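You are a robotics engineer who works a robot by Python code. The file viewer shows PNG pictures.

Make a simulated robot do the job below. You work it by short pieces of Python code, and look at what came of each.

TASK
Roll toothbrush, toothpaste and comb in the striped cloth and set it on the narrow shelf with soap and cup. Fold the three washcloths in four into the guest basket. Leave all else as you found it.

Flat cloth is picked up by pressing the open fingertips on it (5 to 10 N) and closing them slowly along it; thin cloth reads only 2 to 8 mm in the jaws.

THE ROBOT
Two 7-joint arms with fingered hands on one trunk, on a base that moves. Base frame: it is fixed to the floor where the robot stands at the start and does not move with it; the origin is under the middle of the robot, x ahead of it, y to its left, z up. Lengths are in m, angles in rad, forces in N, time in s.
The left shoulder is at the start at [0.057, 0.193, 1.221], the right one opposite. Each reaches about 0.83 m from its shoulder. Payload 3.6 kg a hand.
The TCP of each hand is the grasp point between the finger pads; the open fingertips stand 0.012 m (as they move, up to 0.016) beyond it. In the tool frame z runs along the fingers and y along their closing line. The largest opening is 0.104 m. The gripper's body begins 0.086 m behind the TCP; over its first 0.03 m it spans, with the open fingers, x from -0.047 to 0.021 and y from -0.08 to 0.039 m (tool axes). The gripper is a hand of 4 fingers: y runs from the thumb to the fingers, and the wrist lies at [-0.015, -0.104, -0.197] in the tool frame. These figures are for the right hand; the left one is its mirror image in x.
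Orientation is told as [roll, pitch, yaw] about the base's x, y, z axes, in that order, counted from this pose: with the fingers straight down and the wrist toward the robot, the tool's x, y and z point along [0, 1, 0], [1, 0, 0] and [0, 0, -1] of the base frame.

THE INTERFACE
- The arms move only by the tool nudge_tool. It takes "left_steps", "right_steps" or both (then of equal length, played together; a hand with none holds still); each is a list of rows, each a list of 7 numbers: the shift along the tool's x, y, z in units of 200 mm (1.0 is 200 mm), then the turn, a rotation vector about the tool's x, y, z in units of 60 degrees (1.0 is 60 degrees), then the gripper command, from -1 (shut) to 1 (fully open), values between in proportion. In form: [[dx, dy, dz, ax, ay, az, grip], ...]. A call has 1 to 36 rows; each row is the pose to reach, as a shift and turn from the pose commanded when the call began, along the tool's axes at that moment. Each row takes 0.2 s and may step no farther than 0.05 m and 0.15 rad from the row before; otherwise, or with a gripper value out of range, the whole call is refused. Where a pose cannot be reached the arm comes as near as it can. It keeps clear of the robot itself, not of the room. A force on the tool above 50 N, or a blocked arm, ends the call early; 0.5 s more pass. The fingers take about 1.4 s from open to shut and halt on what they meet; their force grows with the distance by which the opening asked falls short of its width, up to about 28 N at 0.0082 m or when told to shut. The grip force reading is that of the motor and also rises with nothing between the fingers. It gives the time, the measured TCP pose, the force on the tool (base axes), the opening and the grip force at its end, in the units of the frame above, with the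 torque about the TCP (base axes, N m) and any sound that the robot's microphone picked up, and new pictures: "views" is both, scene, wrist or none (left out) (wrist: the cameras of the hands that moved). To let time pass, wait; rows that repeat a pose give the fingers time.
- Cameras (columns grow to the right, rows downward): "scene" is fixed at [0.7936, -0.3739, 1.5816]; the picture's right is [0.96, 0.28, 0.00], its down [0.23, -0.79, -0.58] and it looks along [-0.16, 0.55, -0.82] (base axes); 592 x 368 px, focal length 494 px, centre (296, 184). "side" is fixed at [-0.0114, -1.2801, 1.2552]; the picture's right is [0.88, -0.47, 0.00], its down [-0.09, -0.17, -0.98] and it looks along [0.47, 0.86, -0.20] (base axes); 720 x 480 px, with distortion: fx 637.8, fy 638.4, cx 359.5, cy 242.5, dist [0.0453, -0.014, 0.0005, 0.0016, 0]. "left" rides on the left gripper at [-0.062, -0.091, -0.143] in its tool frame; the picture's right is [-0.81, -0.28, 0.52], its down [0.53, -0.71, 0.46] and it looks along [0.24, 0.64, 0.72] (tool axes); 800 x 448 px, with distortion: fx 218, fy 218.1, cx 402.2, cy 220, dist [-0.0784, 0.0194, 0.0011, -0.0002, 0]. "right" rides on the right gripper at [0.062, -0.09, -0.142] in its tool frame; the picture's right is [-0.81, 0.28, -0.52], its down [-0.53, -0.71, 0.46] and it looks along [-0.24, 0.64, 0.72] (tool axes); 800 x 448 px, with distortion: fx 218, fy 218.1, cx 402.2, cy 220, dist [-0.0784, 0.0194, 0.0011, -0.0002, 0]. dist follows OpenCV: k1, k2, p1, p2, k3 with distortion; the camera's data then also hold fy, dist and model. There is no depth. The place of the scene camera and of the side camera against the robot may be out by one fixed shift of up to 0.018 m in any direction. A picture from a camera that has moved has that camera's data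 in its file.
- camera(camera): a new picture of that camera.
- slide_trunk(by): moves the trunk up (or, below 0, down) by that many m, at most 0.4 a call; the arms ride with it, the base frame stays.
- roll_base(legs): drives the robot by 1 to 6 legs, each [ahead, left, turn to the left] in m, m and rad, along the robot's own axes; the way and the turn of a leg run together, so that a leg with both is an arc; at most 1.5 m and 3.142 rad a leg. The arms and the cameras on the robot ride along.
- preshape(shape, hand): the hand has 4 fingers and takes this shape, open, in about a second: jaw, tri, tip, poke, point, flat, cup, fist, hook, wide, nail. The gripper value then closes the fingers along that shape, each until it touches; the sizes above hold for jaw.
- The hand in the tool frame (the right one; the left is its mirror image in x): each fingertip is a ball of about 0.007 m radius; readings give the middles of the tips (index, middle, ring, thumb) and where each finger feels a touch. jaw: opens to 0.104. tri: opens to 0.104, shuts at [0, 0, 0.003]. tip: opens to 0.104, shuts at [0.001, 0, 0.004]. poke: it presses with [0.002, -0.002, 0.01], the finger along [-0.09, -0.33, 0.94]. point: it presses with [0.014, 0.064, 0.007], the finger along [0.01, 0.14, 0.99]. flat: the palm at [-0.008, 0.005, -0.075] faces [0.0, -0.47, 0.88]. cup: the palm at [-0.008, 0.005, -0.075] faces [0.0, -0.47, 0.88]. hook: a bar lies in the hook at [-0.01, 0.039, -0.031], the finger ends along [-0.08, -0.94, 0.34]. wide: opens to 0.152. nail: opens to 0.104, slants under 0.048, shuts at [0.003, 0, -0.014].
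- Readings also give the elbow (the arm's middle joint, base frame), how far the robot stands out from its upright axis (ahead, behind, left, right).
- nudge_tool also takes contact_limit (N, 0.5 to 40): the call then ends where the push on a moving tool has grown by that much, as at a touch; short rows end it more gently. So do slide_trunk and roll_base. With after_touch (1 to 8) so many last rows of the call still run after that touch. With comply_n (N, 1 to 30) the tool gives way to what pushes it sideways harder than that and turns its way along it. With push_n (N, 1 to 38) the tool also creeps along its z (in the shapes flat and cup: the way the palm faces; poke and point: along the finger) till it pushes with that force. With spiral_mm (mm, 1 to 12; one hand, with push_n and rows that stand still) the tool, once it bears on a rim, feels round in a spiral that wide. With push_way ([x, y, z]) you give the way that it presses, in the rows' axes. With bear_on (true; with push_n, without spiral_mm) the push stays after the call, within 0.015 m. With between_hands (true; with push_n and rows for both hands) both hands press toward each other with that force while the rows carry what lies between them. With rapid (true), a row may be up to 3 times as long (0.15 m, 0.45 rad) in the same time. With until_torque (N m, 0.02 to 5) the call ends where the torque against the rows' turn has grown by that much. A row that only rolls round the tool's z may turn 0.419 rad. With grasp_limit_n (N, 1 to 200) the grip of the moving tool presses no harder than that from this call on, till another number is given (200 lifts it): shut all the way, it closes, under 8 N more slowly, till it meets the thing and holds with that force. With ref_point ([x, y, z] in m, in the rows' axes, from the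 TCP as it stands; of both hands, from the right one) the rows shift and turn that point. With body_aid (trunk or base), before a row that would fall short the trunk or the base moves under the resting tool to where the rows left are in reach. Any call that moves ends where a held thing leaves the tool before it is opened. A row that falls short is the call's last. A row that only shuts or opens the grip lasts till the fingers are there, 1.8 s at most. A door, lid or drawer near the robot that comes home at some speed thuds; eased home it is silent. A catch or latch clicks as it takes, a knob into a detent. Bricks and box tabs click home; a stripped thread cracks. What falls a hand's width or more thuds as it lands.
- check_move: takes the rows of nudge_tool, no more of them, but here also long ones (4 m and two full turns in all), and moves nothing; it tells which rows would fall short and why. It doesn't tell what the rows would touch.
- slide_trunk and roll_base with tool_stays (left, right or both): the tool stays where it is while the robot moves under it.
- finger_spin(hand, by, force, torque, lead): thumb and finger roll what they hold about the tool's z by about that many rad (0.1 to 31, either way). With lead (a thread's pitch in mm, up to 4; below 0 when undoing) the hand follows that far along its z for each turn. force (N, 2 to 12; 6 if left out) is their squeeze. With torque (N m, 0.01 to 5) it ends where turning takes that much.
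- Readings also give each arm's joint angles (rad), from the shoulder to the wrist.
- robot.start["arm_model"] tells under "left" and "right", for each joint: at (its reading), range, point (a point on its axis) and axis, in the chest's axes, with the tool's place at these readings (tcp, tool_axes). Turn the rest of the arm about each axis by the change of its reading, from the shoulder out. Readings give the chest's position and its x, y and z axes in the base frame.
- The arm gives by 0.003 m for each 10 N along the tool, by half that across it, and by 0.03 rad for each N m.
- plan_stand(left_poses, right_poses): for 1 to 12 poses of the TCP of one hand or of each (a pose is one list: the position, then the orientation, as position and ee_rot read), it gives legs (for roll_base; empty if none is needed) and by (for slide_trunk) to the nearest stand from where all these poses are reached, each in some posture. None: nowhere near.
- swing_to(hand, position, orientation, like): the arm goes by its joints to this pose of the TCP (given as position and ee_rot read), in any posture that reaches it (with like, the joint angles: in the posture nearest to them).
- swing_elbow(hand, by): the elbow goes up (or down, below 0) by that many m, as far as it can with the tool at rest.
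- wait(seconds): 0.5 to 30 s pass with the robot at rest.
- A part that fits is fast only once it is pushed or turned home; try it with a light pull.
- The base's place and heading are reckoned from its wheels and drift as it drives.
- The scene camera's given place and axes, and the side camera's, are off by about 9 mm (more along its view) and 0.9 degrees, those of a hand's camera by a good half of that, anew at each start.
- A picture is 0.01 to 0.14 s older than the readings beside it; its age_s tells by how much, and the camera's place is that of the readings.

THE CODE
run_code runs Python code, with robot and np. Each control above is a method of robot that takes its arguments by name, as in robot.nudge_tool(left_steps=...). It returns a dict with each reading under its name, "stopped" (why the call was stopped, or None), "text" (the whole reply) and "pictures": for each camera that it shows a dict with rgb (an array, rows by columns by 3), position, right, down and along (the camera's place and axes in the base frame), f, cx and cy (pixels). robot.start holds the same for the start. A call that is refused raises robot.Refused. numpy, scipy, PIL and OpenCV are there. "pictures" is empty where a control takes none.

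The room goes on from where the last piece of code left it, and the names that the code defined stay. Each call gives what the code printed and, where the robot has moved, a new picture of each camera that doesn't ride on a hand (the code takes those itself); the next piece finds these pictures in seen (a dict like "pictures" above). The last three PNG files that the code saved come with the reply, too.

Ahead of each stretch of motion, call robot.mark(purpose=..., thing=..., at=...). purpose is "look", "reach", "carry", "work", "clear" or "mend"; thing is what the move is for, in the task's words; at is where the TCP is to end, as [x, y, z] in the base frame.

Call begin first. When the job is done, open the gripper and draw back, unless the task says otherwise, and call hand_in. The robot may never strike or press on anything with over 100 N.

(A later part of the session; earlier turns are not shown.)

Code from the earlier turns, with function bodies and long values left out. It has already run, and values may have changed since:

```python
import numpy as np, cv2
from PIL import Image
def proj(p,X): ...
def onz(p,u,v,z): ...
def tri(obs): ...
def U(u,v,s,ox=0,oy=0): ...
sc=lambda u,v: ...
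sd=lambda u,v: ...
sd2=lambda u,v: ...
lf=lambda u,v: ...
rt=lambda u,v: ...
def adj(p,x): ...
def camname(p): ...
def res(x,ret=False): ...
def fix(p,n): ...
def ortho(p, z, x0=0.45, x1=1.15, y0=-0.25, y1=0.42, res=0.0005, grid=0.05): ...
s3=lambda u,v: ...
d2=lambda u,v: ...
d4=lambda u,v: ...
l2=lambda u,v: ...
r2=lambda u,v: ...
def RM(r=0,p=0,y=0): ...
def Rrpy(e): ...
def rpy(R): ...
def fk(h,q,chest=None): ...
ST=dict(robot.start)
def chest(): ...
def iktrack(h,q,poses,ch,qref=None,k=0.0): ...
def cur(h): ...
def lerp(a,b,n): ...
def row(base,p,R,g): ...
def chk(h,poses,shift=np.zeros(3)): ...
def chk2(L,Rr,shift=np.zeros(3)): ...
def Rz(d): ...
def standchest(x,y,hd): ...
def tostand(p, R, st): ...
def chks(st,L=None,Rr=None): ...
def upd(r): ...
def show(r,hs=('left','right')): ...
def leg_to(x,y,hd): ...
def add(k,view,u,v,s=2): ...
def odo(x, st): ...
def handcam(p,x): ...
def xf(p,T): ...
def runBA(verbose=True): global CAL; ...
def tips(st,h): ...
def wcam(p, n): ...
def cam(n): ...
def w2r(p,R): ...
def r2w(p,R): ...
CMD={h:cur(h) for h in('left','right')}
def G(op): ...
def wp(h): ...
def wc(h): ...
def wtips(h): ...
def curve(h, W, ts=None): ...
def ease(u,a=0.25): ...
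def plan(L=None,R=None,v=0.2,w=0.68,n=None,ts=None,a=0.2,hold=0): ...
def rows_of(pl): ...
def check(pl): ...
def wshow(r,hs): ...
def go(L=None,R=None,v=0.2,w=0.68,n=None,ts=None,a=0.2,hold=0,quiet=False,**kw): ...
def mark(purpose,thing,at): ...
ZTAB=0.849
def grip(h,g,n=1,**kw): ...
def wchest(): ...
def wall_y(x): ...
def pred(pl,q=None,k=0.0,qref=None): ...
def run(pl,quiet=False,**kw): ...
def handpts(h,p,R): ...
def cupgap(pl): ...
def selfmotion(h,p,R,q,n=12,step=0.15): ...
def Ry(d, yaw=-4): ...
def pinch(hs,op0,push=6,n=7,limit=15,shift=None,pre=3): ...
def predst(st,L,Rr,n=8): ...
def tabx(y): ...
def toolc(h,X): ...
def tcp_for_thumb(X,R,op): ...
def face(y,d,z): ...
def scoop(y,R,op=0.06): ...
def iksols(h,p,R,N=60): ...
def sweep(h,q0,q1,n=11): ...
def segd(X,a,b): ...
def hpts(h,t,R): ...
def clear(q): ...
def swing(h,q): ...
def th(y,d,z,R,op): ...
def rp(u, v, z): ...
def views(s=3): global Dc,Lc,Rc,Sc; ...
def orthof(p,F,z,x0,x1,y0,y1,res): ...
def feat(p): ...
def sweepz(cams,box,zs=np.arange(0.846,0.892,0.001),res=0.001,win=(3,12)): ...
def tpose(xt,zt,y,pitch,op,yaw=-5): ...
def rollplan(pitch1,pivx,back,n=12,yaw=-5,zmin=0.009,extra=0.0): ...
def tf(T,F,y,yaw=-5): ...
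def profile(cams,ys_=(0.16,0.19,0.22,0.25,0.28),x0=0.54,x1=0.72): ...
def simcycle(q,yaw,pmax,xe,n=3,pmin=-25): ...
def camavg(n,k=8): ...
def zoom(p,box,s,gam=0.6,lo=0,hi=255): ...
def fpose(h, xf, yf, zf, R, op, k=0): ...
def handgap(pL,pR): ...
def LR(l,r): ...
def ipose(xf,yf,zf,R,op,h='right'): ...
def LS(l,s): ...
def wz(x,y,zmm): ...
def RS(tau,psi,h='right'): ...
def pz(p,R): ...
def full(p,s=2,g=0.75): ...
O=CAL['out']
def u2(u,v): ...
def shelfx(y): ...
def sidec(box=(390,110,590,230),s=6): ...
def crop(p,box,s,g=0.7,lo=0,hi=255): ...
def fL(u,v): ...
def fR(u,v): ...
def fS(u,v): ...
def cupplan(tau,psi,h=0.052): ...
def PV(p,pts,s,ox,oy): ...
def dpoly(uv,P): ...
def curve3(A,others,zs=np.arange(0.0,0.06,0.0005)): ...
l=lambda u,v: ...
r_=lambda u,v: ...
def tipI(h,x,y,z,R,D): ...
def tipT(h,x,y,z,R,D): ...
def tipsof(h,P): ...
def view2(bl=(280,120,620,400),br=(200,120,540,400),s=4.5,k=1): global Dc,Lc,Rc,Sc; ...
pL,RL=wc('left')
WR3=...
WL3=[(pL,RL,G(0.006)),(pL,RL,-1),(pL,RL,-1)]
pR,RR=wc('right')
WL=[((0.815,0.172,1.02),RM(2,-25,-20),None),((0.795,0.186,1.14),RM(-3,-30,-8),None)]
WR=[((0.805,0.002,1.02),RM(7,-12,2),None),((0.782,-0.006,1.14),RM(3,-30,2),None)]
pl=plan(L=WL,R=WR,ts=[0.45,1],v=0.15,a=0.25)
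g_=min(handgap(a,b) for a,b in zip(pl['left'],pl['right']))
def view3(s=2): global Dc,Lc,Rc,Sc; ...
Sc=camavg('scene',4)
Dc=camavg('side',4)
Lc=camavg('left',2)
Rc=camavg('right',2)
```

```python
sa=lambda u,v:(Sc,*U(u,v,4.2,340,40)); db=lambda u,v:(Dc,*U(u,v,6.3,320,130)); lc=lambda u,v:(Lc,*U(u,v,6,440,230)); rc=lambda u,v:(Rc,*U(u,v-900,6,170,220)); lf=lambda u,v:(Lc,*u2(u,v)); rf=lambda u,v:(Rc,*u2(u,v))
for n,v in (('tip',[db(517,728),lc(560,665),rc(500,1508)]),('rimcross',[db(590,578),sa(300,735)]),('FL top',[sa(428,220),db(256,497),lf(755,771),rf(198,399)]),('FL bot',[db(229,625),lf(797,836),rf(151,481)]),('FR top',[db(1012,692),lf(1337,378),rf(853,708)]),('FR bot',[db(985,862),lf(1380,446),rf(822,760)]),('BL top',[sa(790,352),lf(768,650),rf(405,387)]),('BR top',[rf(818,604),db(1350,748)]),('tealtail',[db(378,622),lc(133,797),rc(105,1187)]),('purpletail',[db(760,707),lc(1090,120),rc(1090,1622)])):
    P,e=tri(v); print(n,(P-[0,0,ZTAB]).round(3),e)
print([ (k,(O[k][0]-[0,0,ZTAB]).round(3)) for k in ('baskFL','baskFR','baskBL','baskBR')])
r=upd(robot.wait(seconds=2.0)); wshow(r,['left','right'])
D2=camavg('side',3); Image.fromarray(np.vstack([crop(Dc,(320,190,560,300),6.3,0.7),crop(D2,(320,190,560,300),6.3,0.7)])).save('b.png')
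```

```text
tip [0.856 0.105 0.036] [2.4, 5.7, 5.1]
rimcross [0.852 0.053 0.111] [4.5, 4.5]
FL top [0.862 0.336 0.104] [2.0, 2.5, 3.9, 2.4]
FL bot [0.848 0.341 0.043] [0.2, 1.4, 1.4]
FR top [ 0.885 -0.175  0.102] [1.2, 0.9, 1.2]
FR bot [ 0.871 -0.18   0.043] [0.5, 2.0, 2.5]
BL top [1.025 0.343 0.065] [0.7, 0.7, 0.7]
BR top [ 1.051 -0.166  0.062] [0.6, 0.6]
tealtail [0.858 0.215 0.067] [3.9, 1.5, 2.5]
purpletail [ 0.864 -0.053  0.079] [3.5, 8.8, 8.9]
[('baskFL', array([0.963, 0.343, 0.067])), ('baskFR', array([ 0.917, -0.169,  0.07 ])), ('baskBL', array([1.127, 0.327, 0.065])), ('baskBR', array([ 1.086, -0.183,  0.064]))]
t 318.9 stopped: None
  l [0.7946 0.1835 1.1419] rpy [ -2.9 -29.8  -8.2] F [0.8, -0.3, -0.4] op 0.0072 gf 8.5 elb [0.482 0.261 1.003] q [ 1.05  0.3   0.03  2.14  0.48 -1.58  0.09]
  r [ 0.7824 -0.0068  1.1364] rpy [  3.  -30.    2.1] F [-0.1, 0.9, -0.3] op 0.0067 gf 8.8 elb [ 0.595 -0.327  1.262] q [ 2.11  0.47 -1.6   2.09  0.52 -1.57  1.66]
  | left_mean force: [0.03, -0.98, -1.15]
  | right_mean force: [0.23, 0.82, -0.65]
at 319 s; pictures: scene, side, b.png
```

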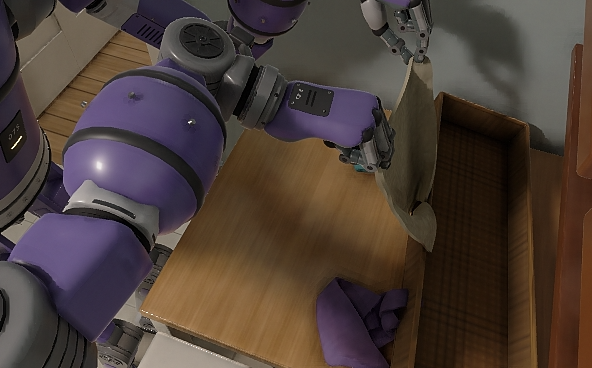

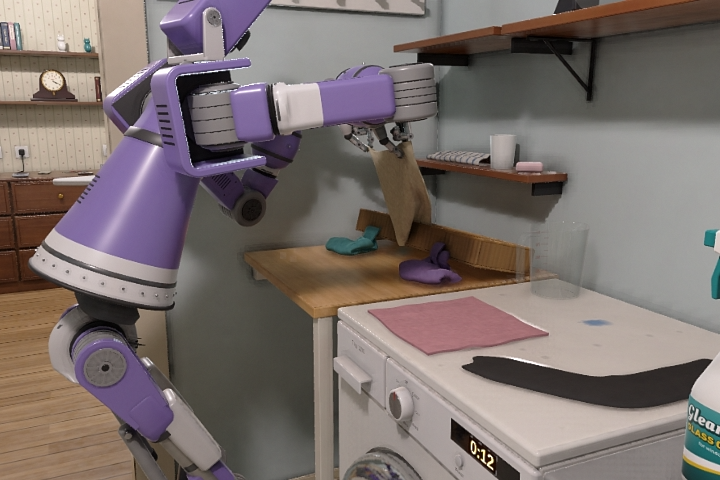

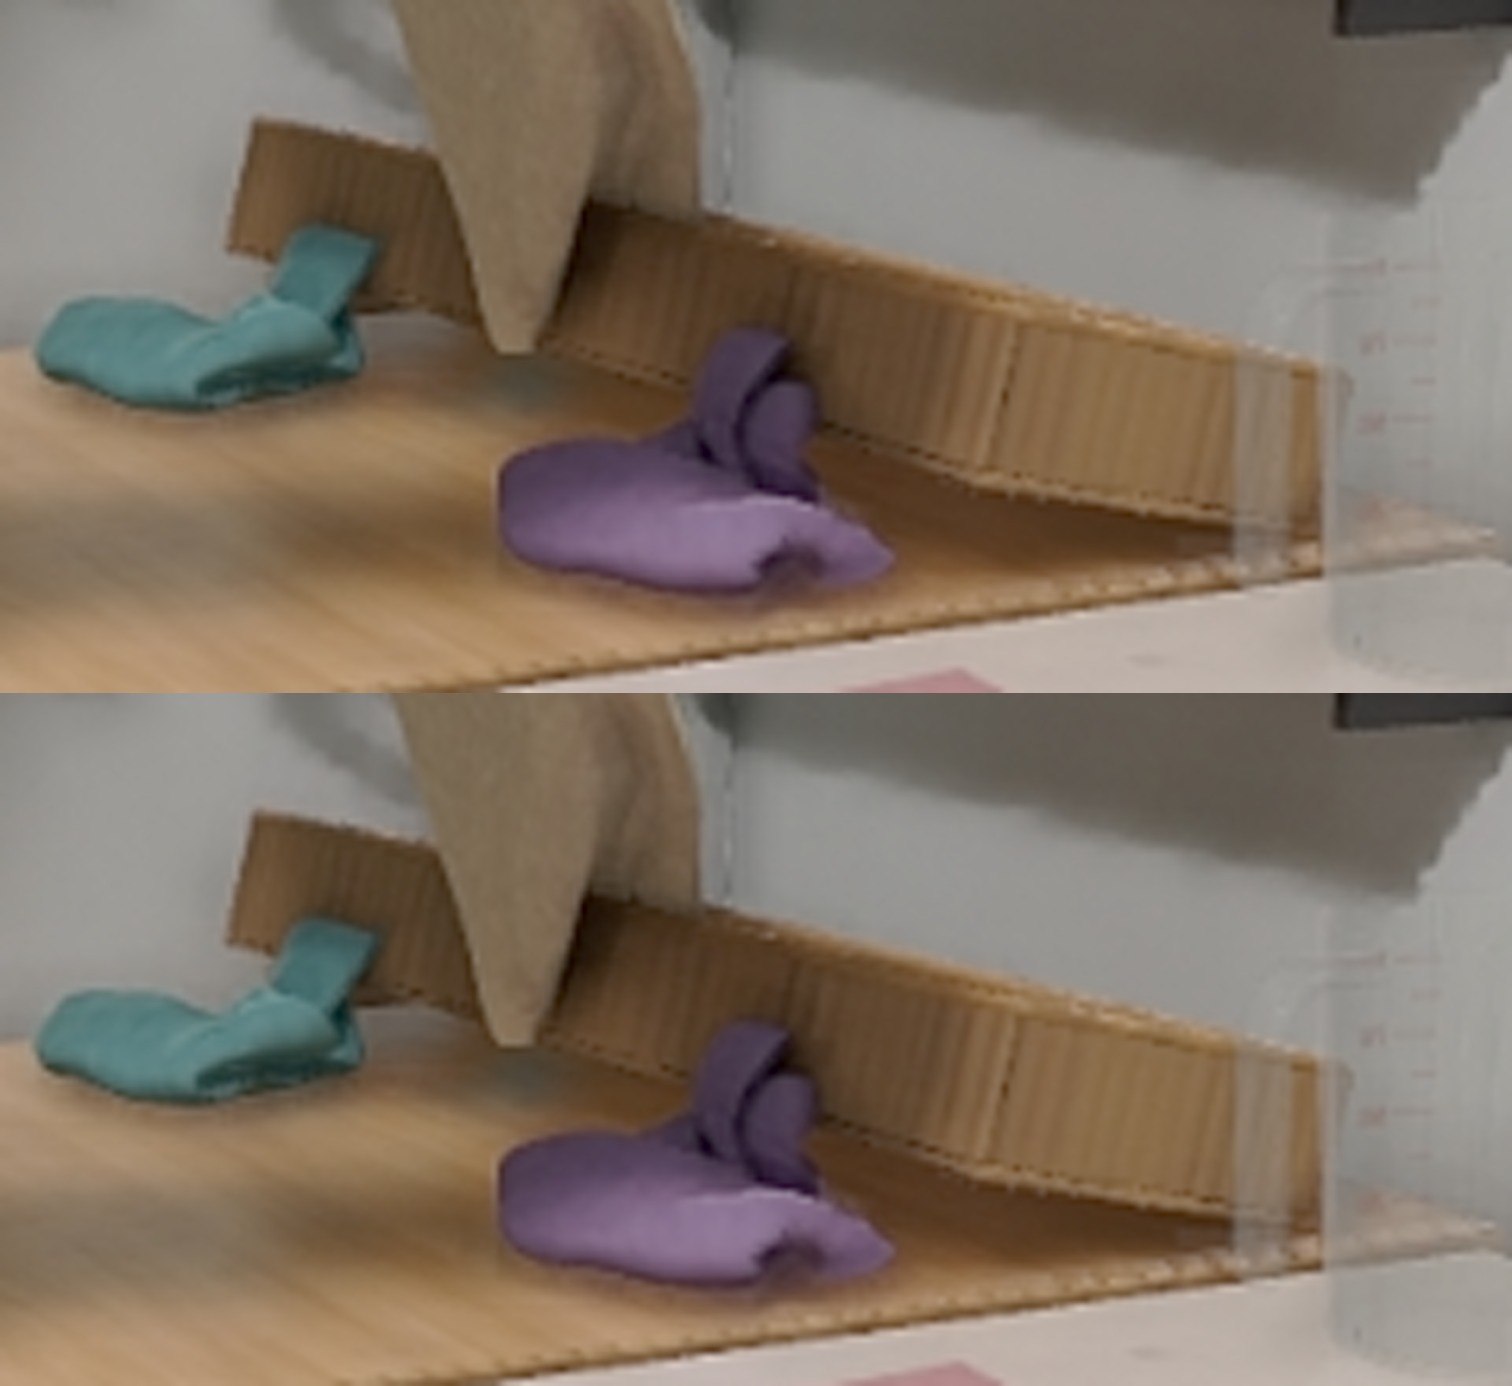

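```python
A=ortho(Lc,ZTAB+0.02,0.62,0.95,-0.19,0.38,0.0005,0.05); B=ortho(Rc,ZTAB+0.02,0.62,0.95,-0.19,0.38,0.0005,0.05)
Image.fromarray(np.vstack([A,B])).save('a.png')
Image.fromarray(np.vstack([crop(Lc,(400,340,560,448),8,0.6),crop(Rc,(0,235,200,410),6.4,0.55)])).save('b.png')
```

```text
at 319 s; pictures: a.png, b.png
```

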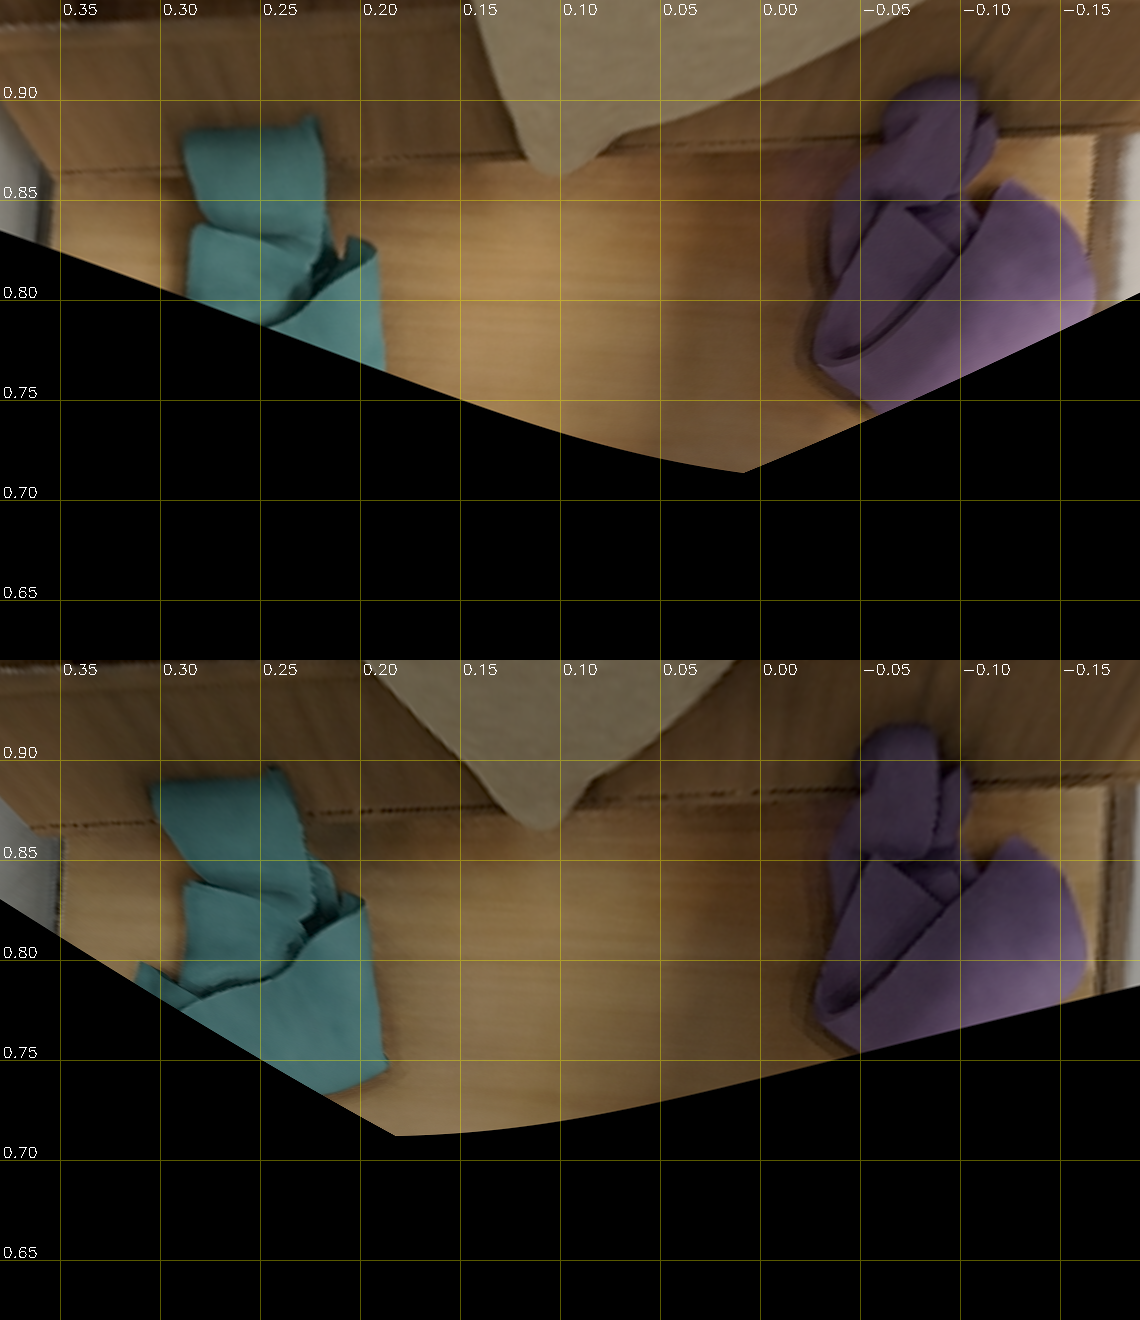

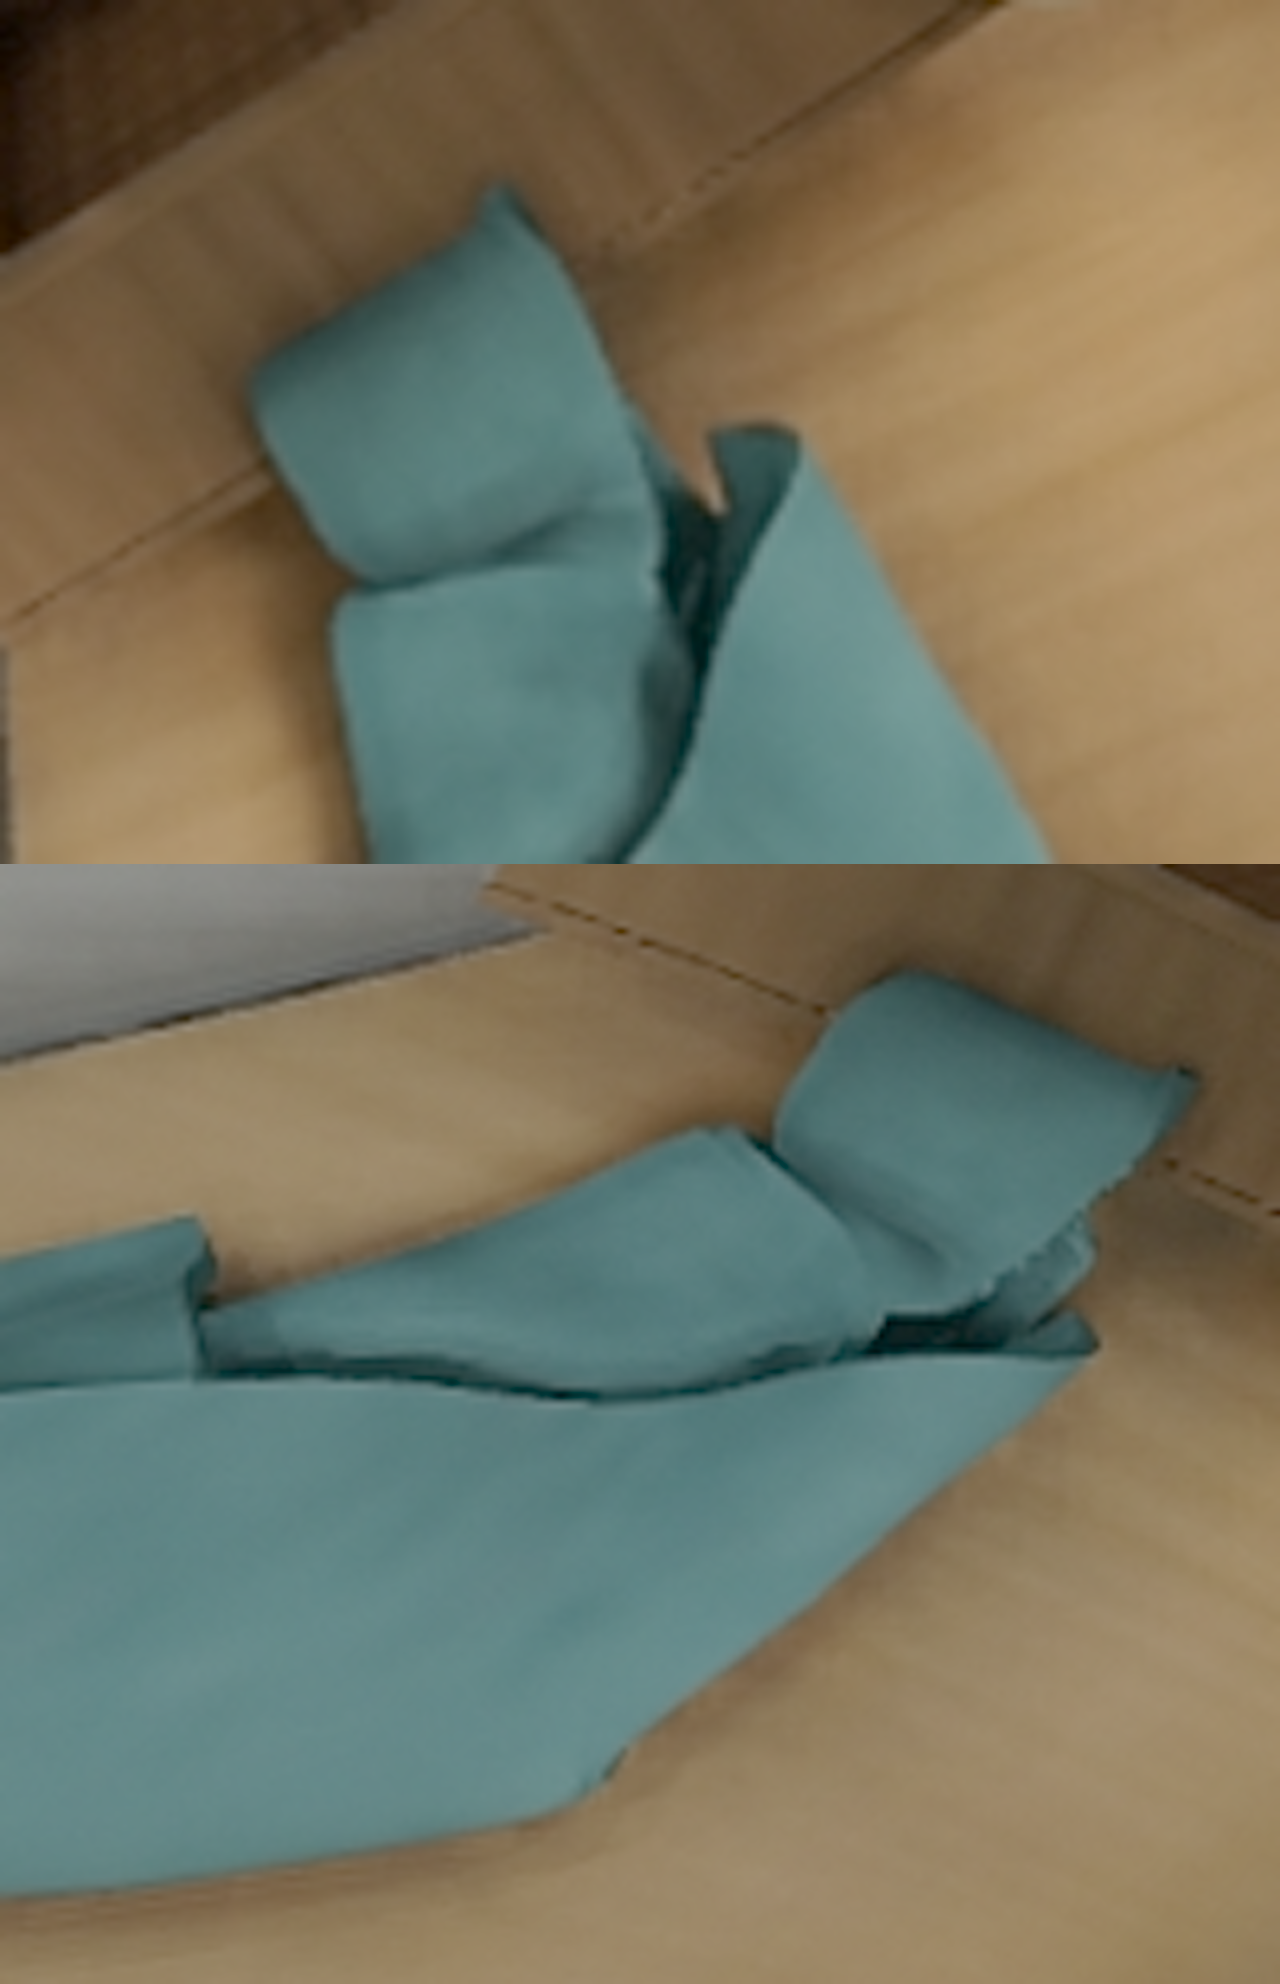

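```python
mark('mend','guest basket and cream washcloth',(0.70,0.17,0.98))
WL=[((0.797,0.179,1.085),RM(-3,-27,-10),None),((0.765,0.176,1.035),RM(-3,-22,-12),None),((0.705,0.172,0.975),RM(-3,-18,-14),None)]
WR=[((0.787,-0.004,1.083),RM(3,-27,3),None),((0.757,-0.004,1.035),RM(4,-22,5),None),((0.70,-0.004,0.975),RM(5,-18,8),None)]
pl=plan(L=WL,R=WR,ts=[0.45,0.72,1],n=18,a=0.2); o=pred(pl); g_=min(handgap(a,b) for a,b in zip(pl['left'],pl['right'])); print(len(pl['left']),g_)
assert g_>0.015
r=run(pl)
view3(); Image.fromarray(np.vstack([crop(Sc,(280,60,560,368),3.8),crop(Dc,(290,170,556,310),4)])).save('c.png')
```

```text
left end q [ 0.53  0.31  0.08  2.3   0.55 -1.45 -0.02] err 0.0001 elbow end [0.344 0.259 0.933] min wall gap elbow 0.059 wrist 0.078 min elbow z 0.933
right end q [ 1.83  0.51 -1.79  2.25  0.33 -1.5   1.8 ] err 0.0002 elbow end [ 0.588 -0.34   1.178] min wall gap elbow 0.637 wrist 0.353 min elbow z 1.178
18 0.047665590746433284
t 323.0 stopped: None
  l [0.7063 0.1695 0.976 ] rpy [ -3.  -18.  -14.3] F [-0.2, -0.7, -0.1] op 0.0072 gf 8.8 elb [0.346 0.258 0.931] q [ 0.54  0.31  0.08  2.3   0.55 -1.46 -0.01]
  r [ 0.6996 -0.0049  0.9736] rpy [  5.2 -18.1   7.8] F [-0.2, -0.7, -0.4] op 0.006 gf 8.1 elb [ 0.586 -0.341  1.18 ] q [ 1.84  0.51 -1.79  2.25  0.33 -1.5   1.81]
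  | left joints allow a turn about the tool's z of: [3.84, -1.396]
  | right joints allow a turn about the tool's z of: [1.396, -1.571]
at 323 s; pictures: scene, side, a.png, b.png, c.png
```

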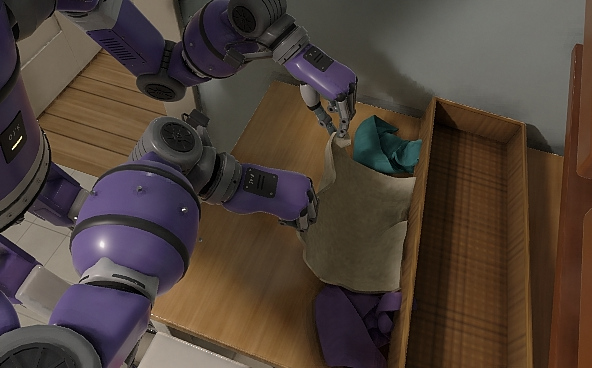

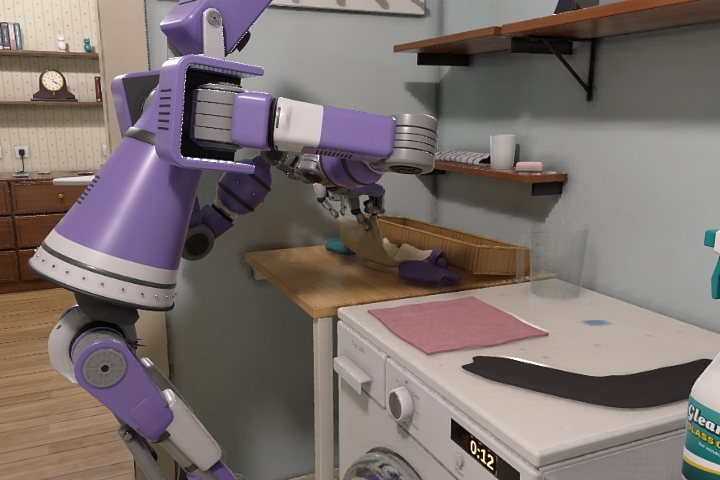

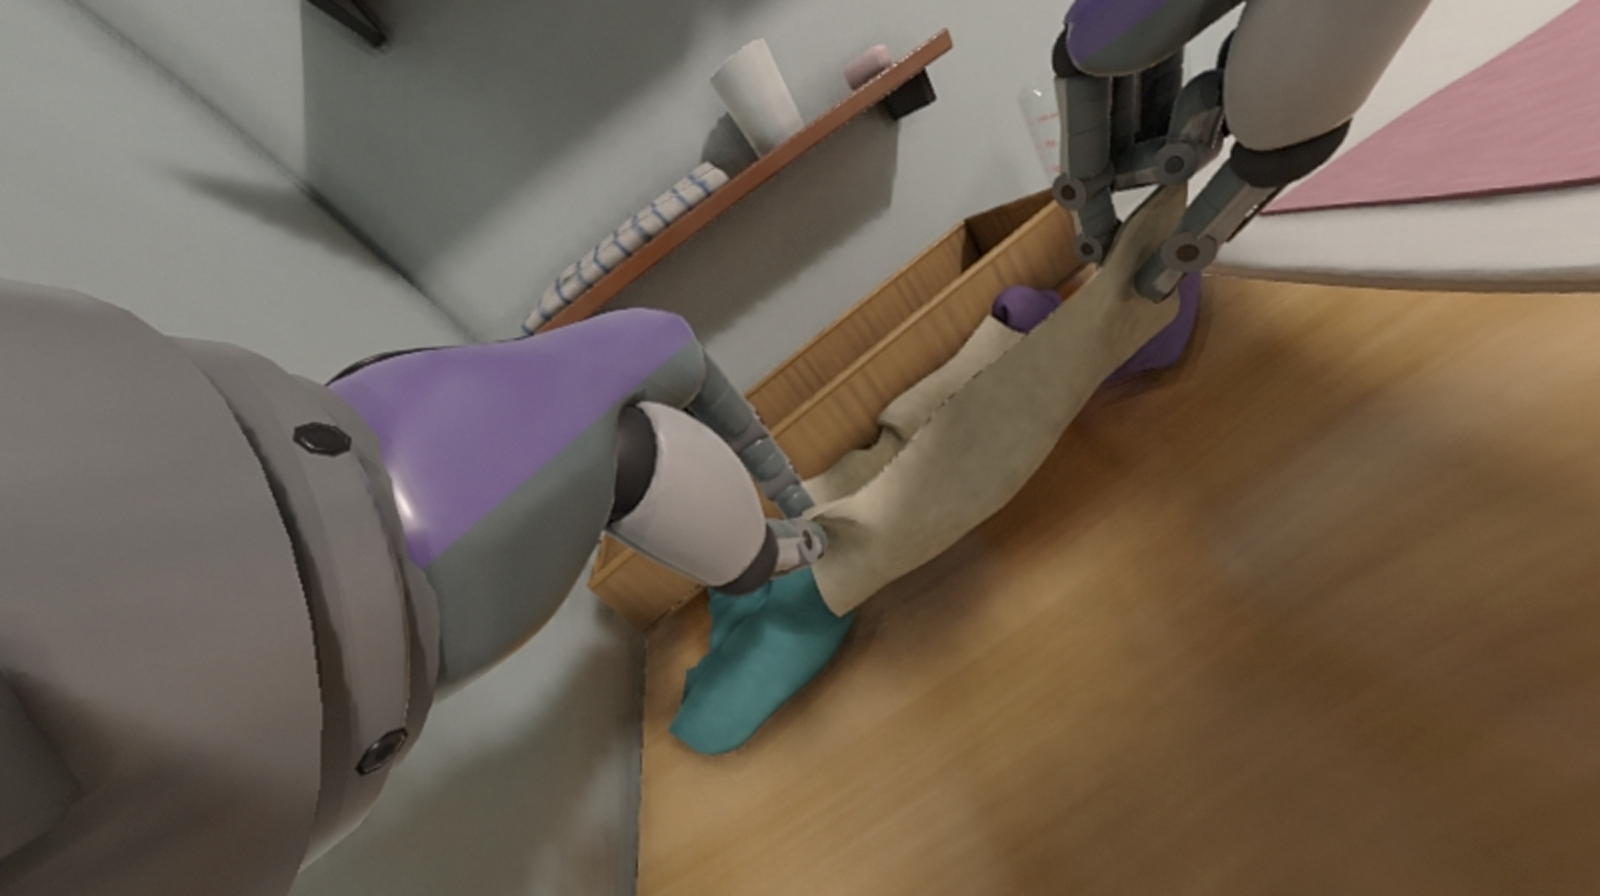

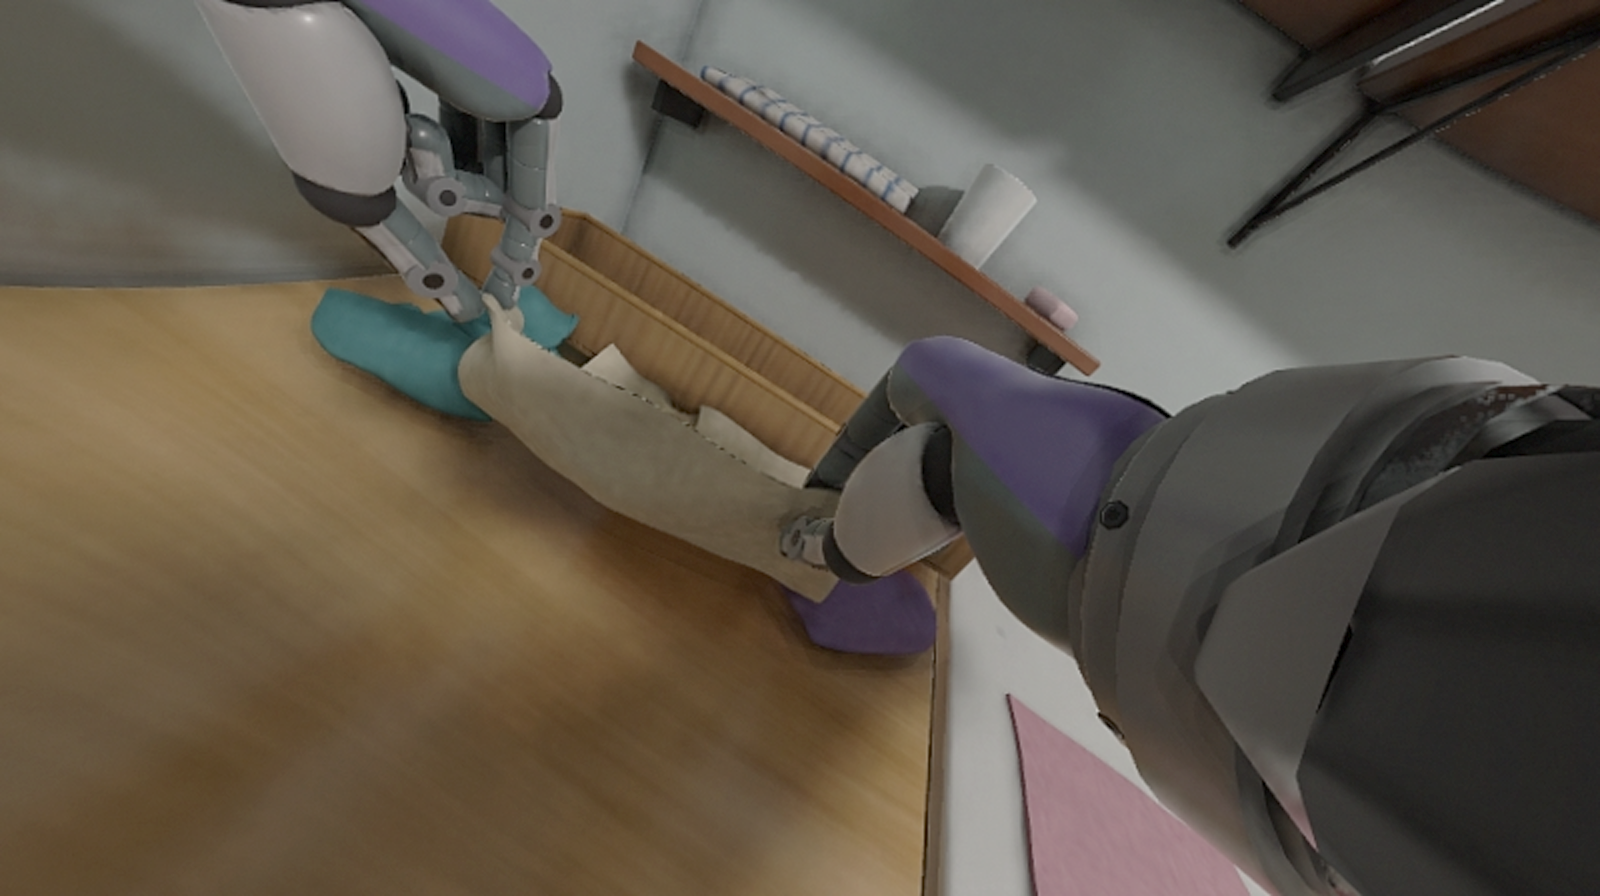

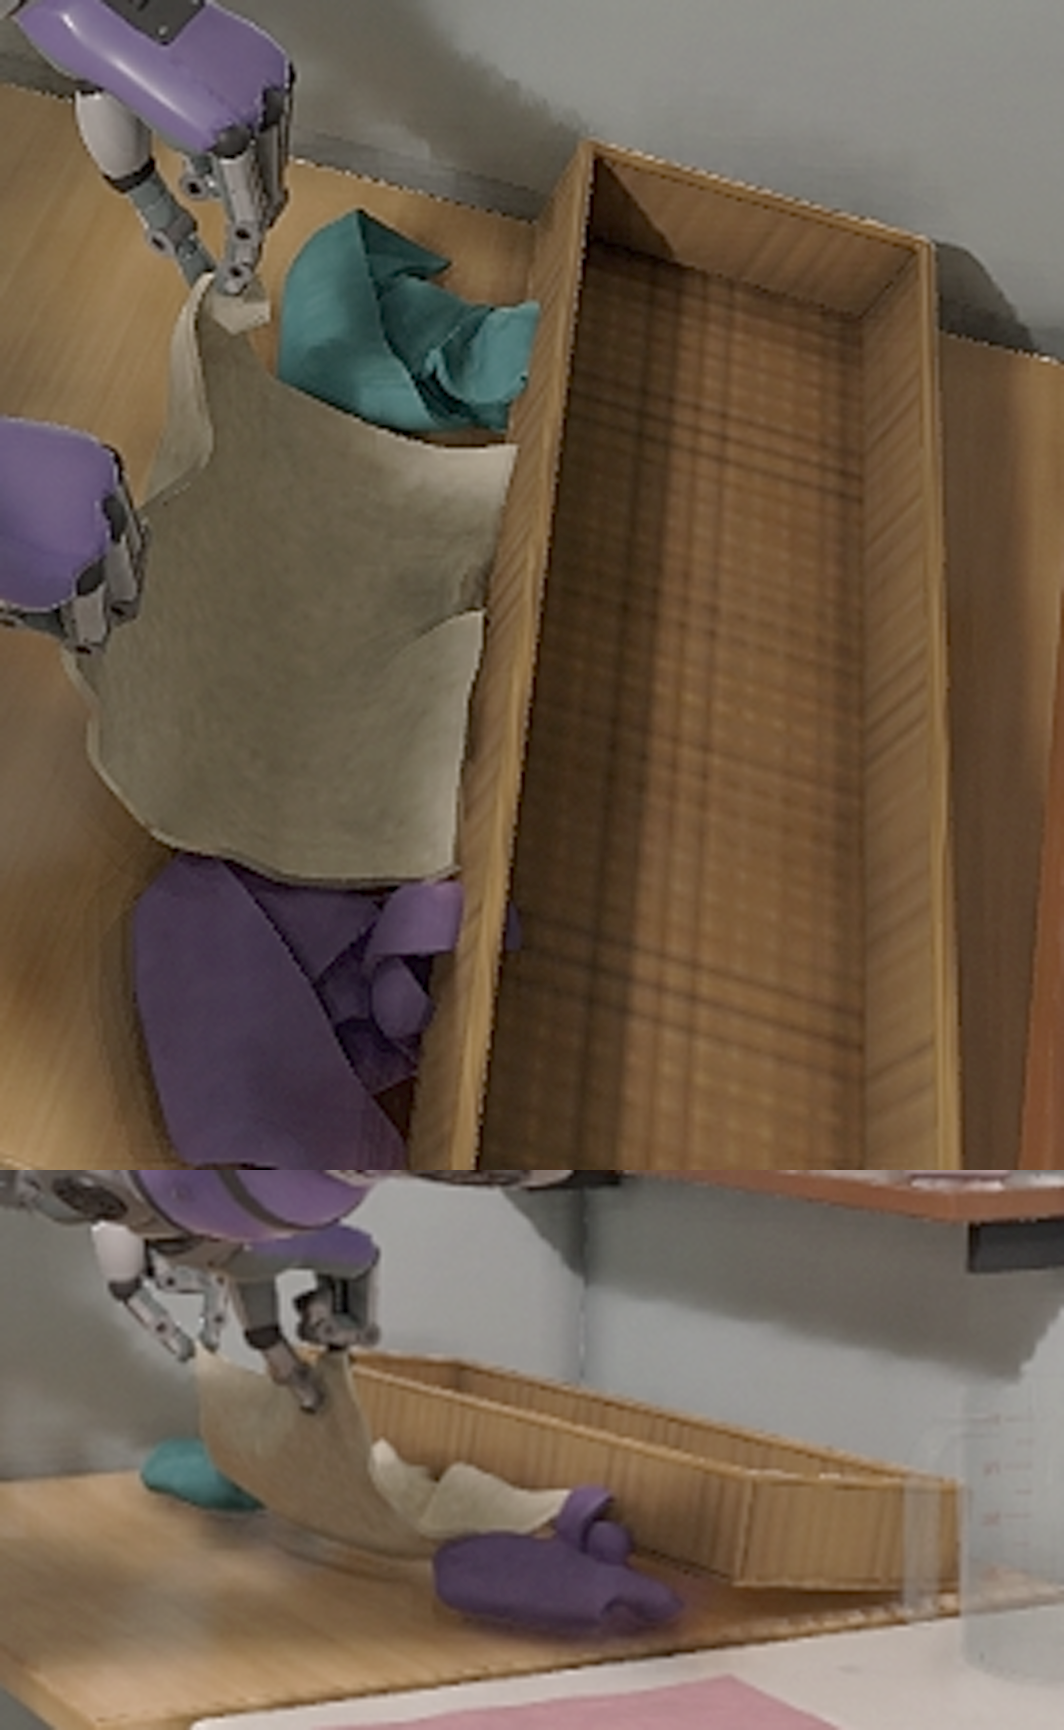

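```python
Sc=camavg('scene',3); Dc=camavg('side',3)
sa=lambda u,v:(Sc,*U(u,v,3.8,280,60)); db=lambda u,v:(Dc,*U(u,v-1170,4,290,170))
for n,v in (('farL',[sa(517,445),rf(612,343),db(381,1440)]),('farR',[sa(455,878),lf(992,316),db(567,1491)]),('bump',[sa(483,612),lf(880,418),rf(702,406),db(457,1463)]),('FL top',[sa(588,142),lf(587,585)]),('FR top',[db(752,1477)]),):
    if len(v)>1: P,e=tri(v); print(n,(P-[0,0,ZTAB]).round(3),e)
for y in (-0.175,-0.18):
  for uv in ((752,1477),(738,1583)):
    c,u,v=db(*uv); a=onz(c,u,v,0.8); t=(y-c['position'][1])/(a[1]-c['position'][1]); print(uv,(c['position']+t*(a-c['position'])-[0,0,ZTAB]).round(3))
Image.fromarray(crop(Sc,(340,100,470,368),5.2,0.55)).save('a.png'); Image.fromarray(crop(Dc,(320,200,560,300),6.3,0.7)).save('b.png')
```

```text
farL [0.85  0.177 0.049] [0.7, 2.0, 1.6]
farR [ 0.856 -0.036  0.053] [3.5, 0.4, 3.5]
bump [0.851 0.088 0.048] [1.7, 0.7, 2.0, 1.7]
FL top [0.852 0.336 0.089] [1.3, 1.3]
(752, 1477) [ 0.878 -0.175  0.086]
(738, 1583) [ 0.871 -0.175  0.027]
(752, 1477) [ 0.874 -0.18   0.088]
(738, 1583) [ 0.867 -0.18   0.029]
at 323 s; pictures: a.png, b.png
```

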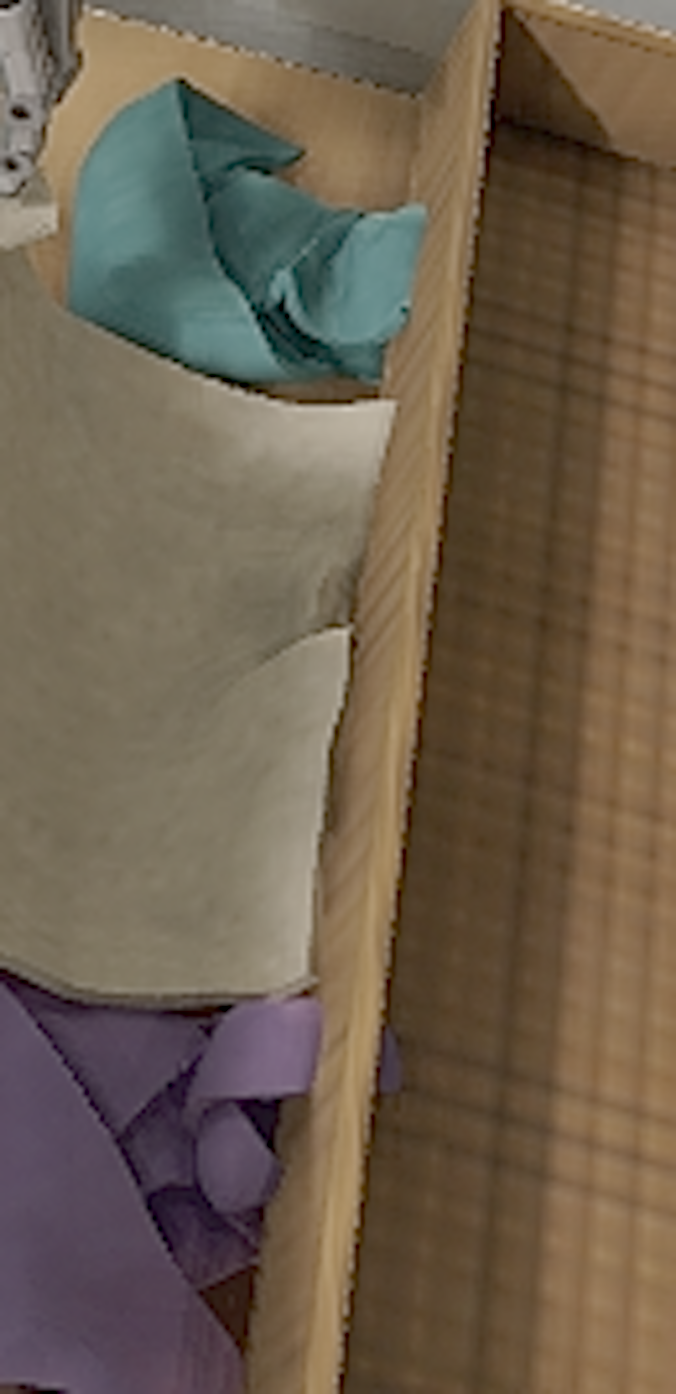

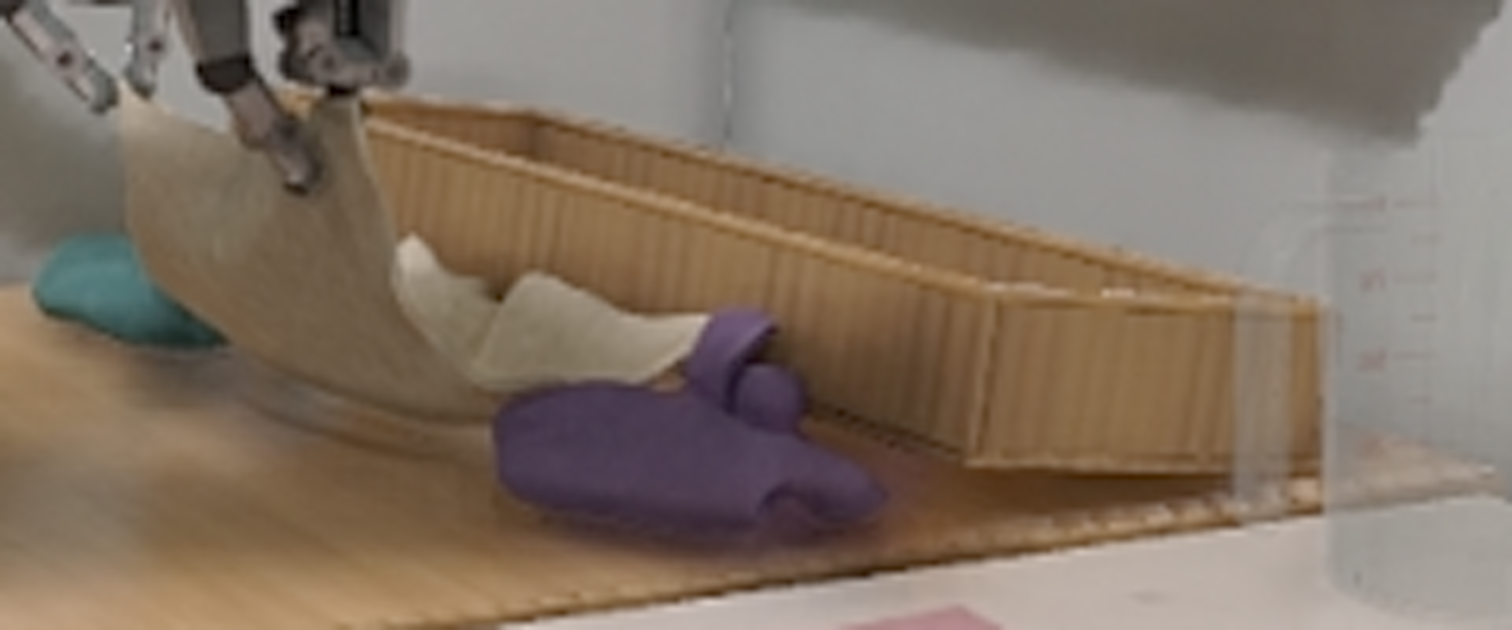

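```python
WL=[((0.708,0.172,0.925),RM(-3,-22,-12),None)]
WR=[((0.704,-0.006,0.925),RM(5,-22,6),None)]
pl=plan(L=WL,R=WR,n=5,a=0.3); r=run(pl,quiet=True)
r=upd(robot.roll_base(legs=[leg_to(0.154,-0.04,2.4)]))
for h in('left','right'): CMD[h]=cur(h)
wshow(r,['left','right']); print(ST['robot x, y, heading'])
view3(); Image.fromarray(np.vstack([crop(Sc,(280,60,560,368),3.8),crop(Dc,(290,170,556,310),4)])).save('c.png')
```

```text
t 326.4 stopped: None
  l [0.6262 0.1719 0.926 ] rpy [ -3.  -22.2 -11.8] F [-0.6, -0.1, -0.5] op 0.0072 gf 8.1 elb [0.219 0.24  0.918] q [ 0.37  0.25  0.09  2.25  0.5  -1.19 -0.11]
  r [ 0.6251 -0.0069  0.9249] rpy [  5.3 -21.7   6.2] F [0.8, 0.3, -0.7] op 0.0052 gf 8.6 elb [ 0.502 -0.333  1.144] q [ 1.74  0.48 -1.89  2.17  0.11 -1.5   1.89]
[0.1515, -0.0387, 0.038]
at 327 s; pictures: scene, side, a.png, b.png, c.png
```

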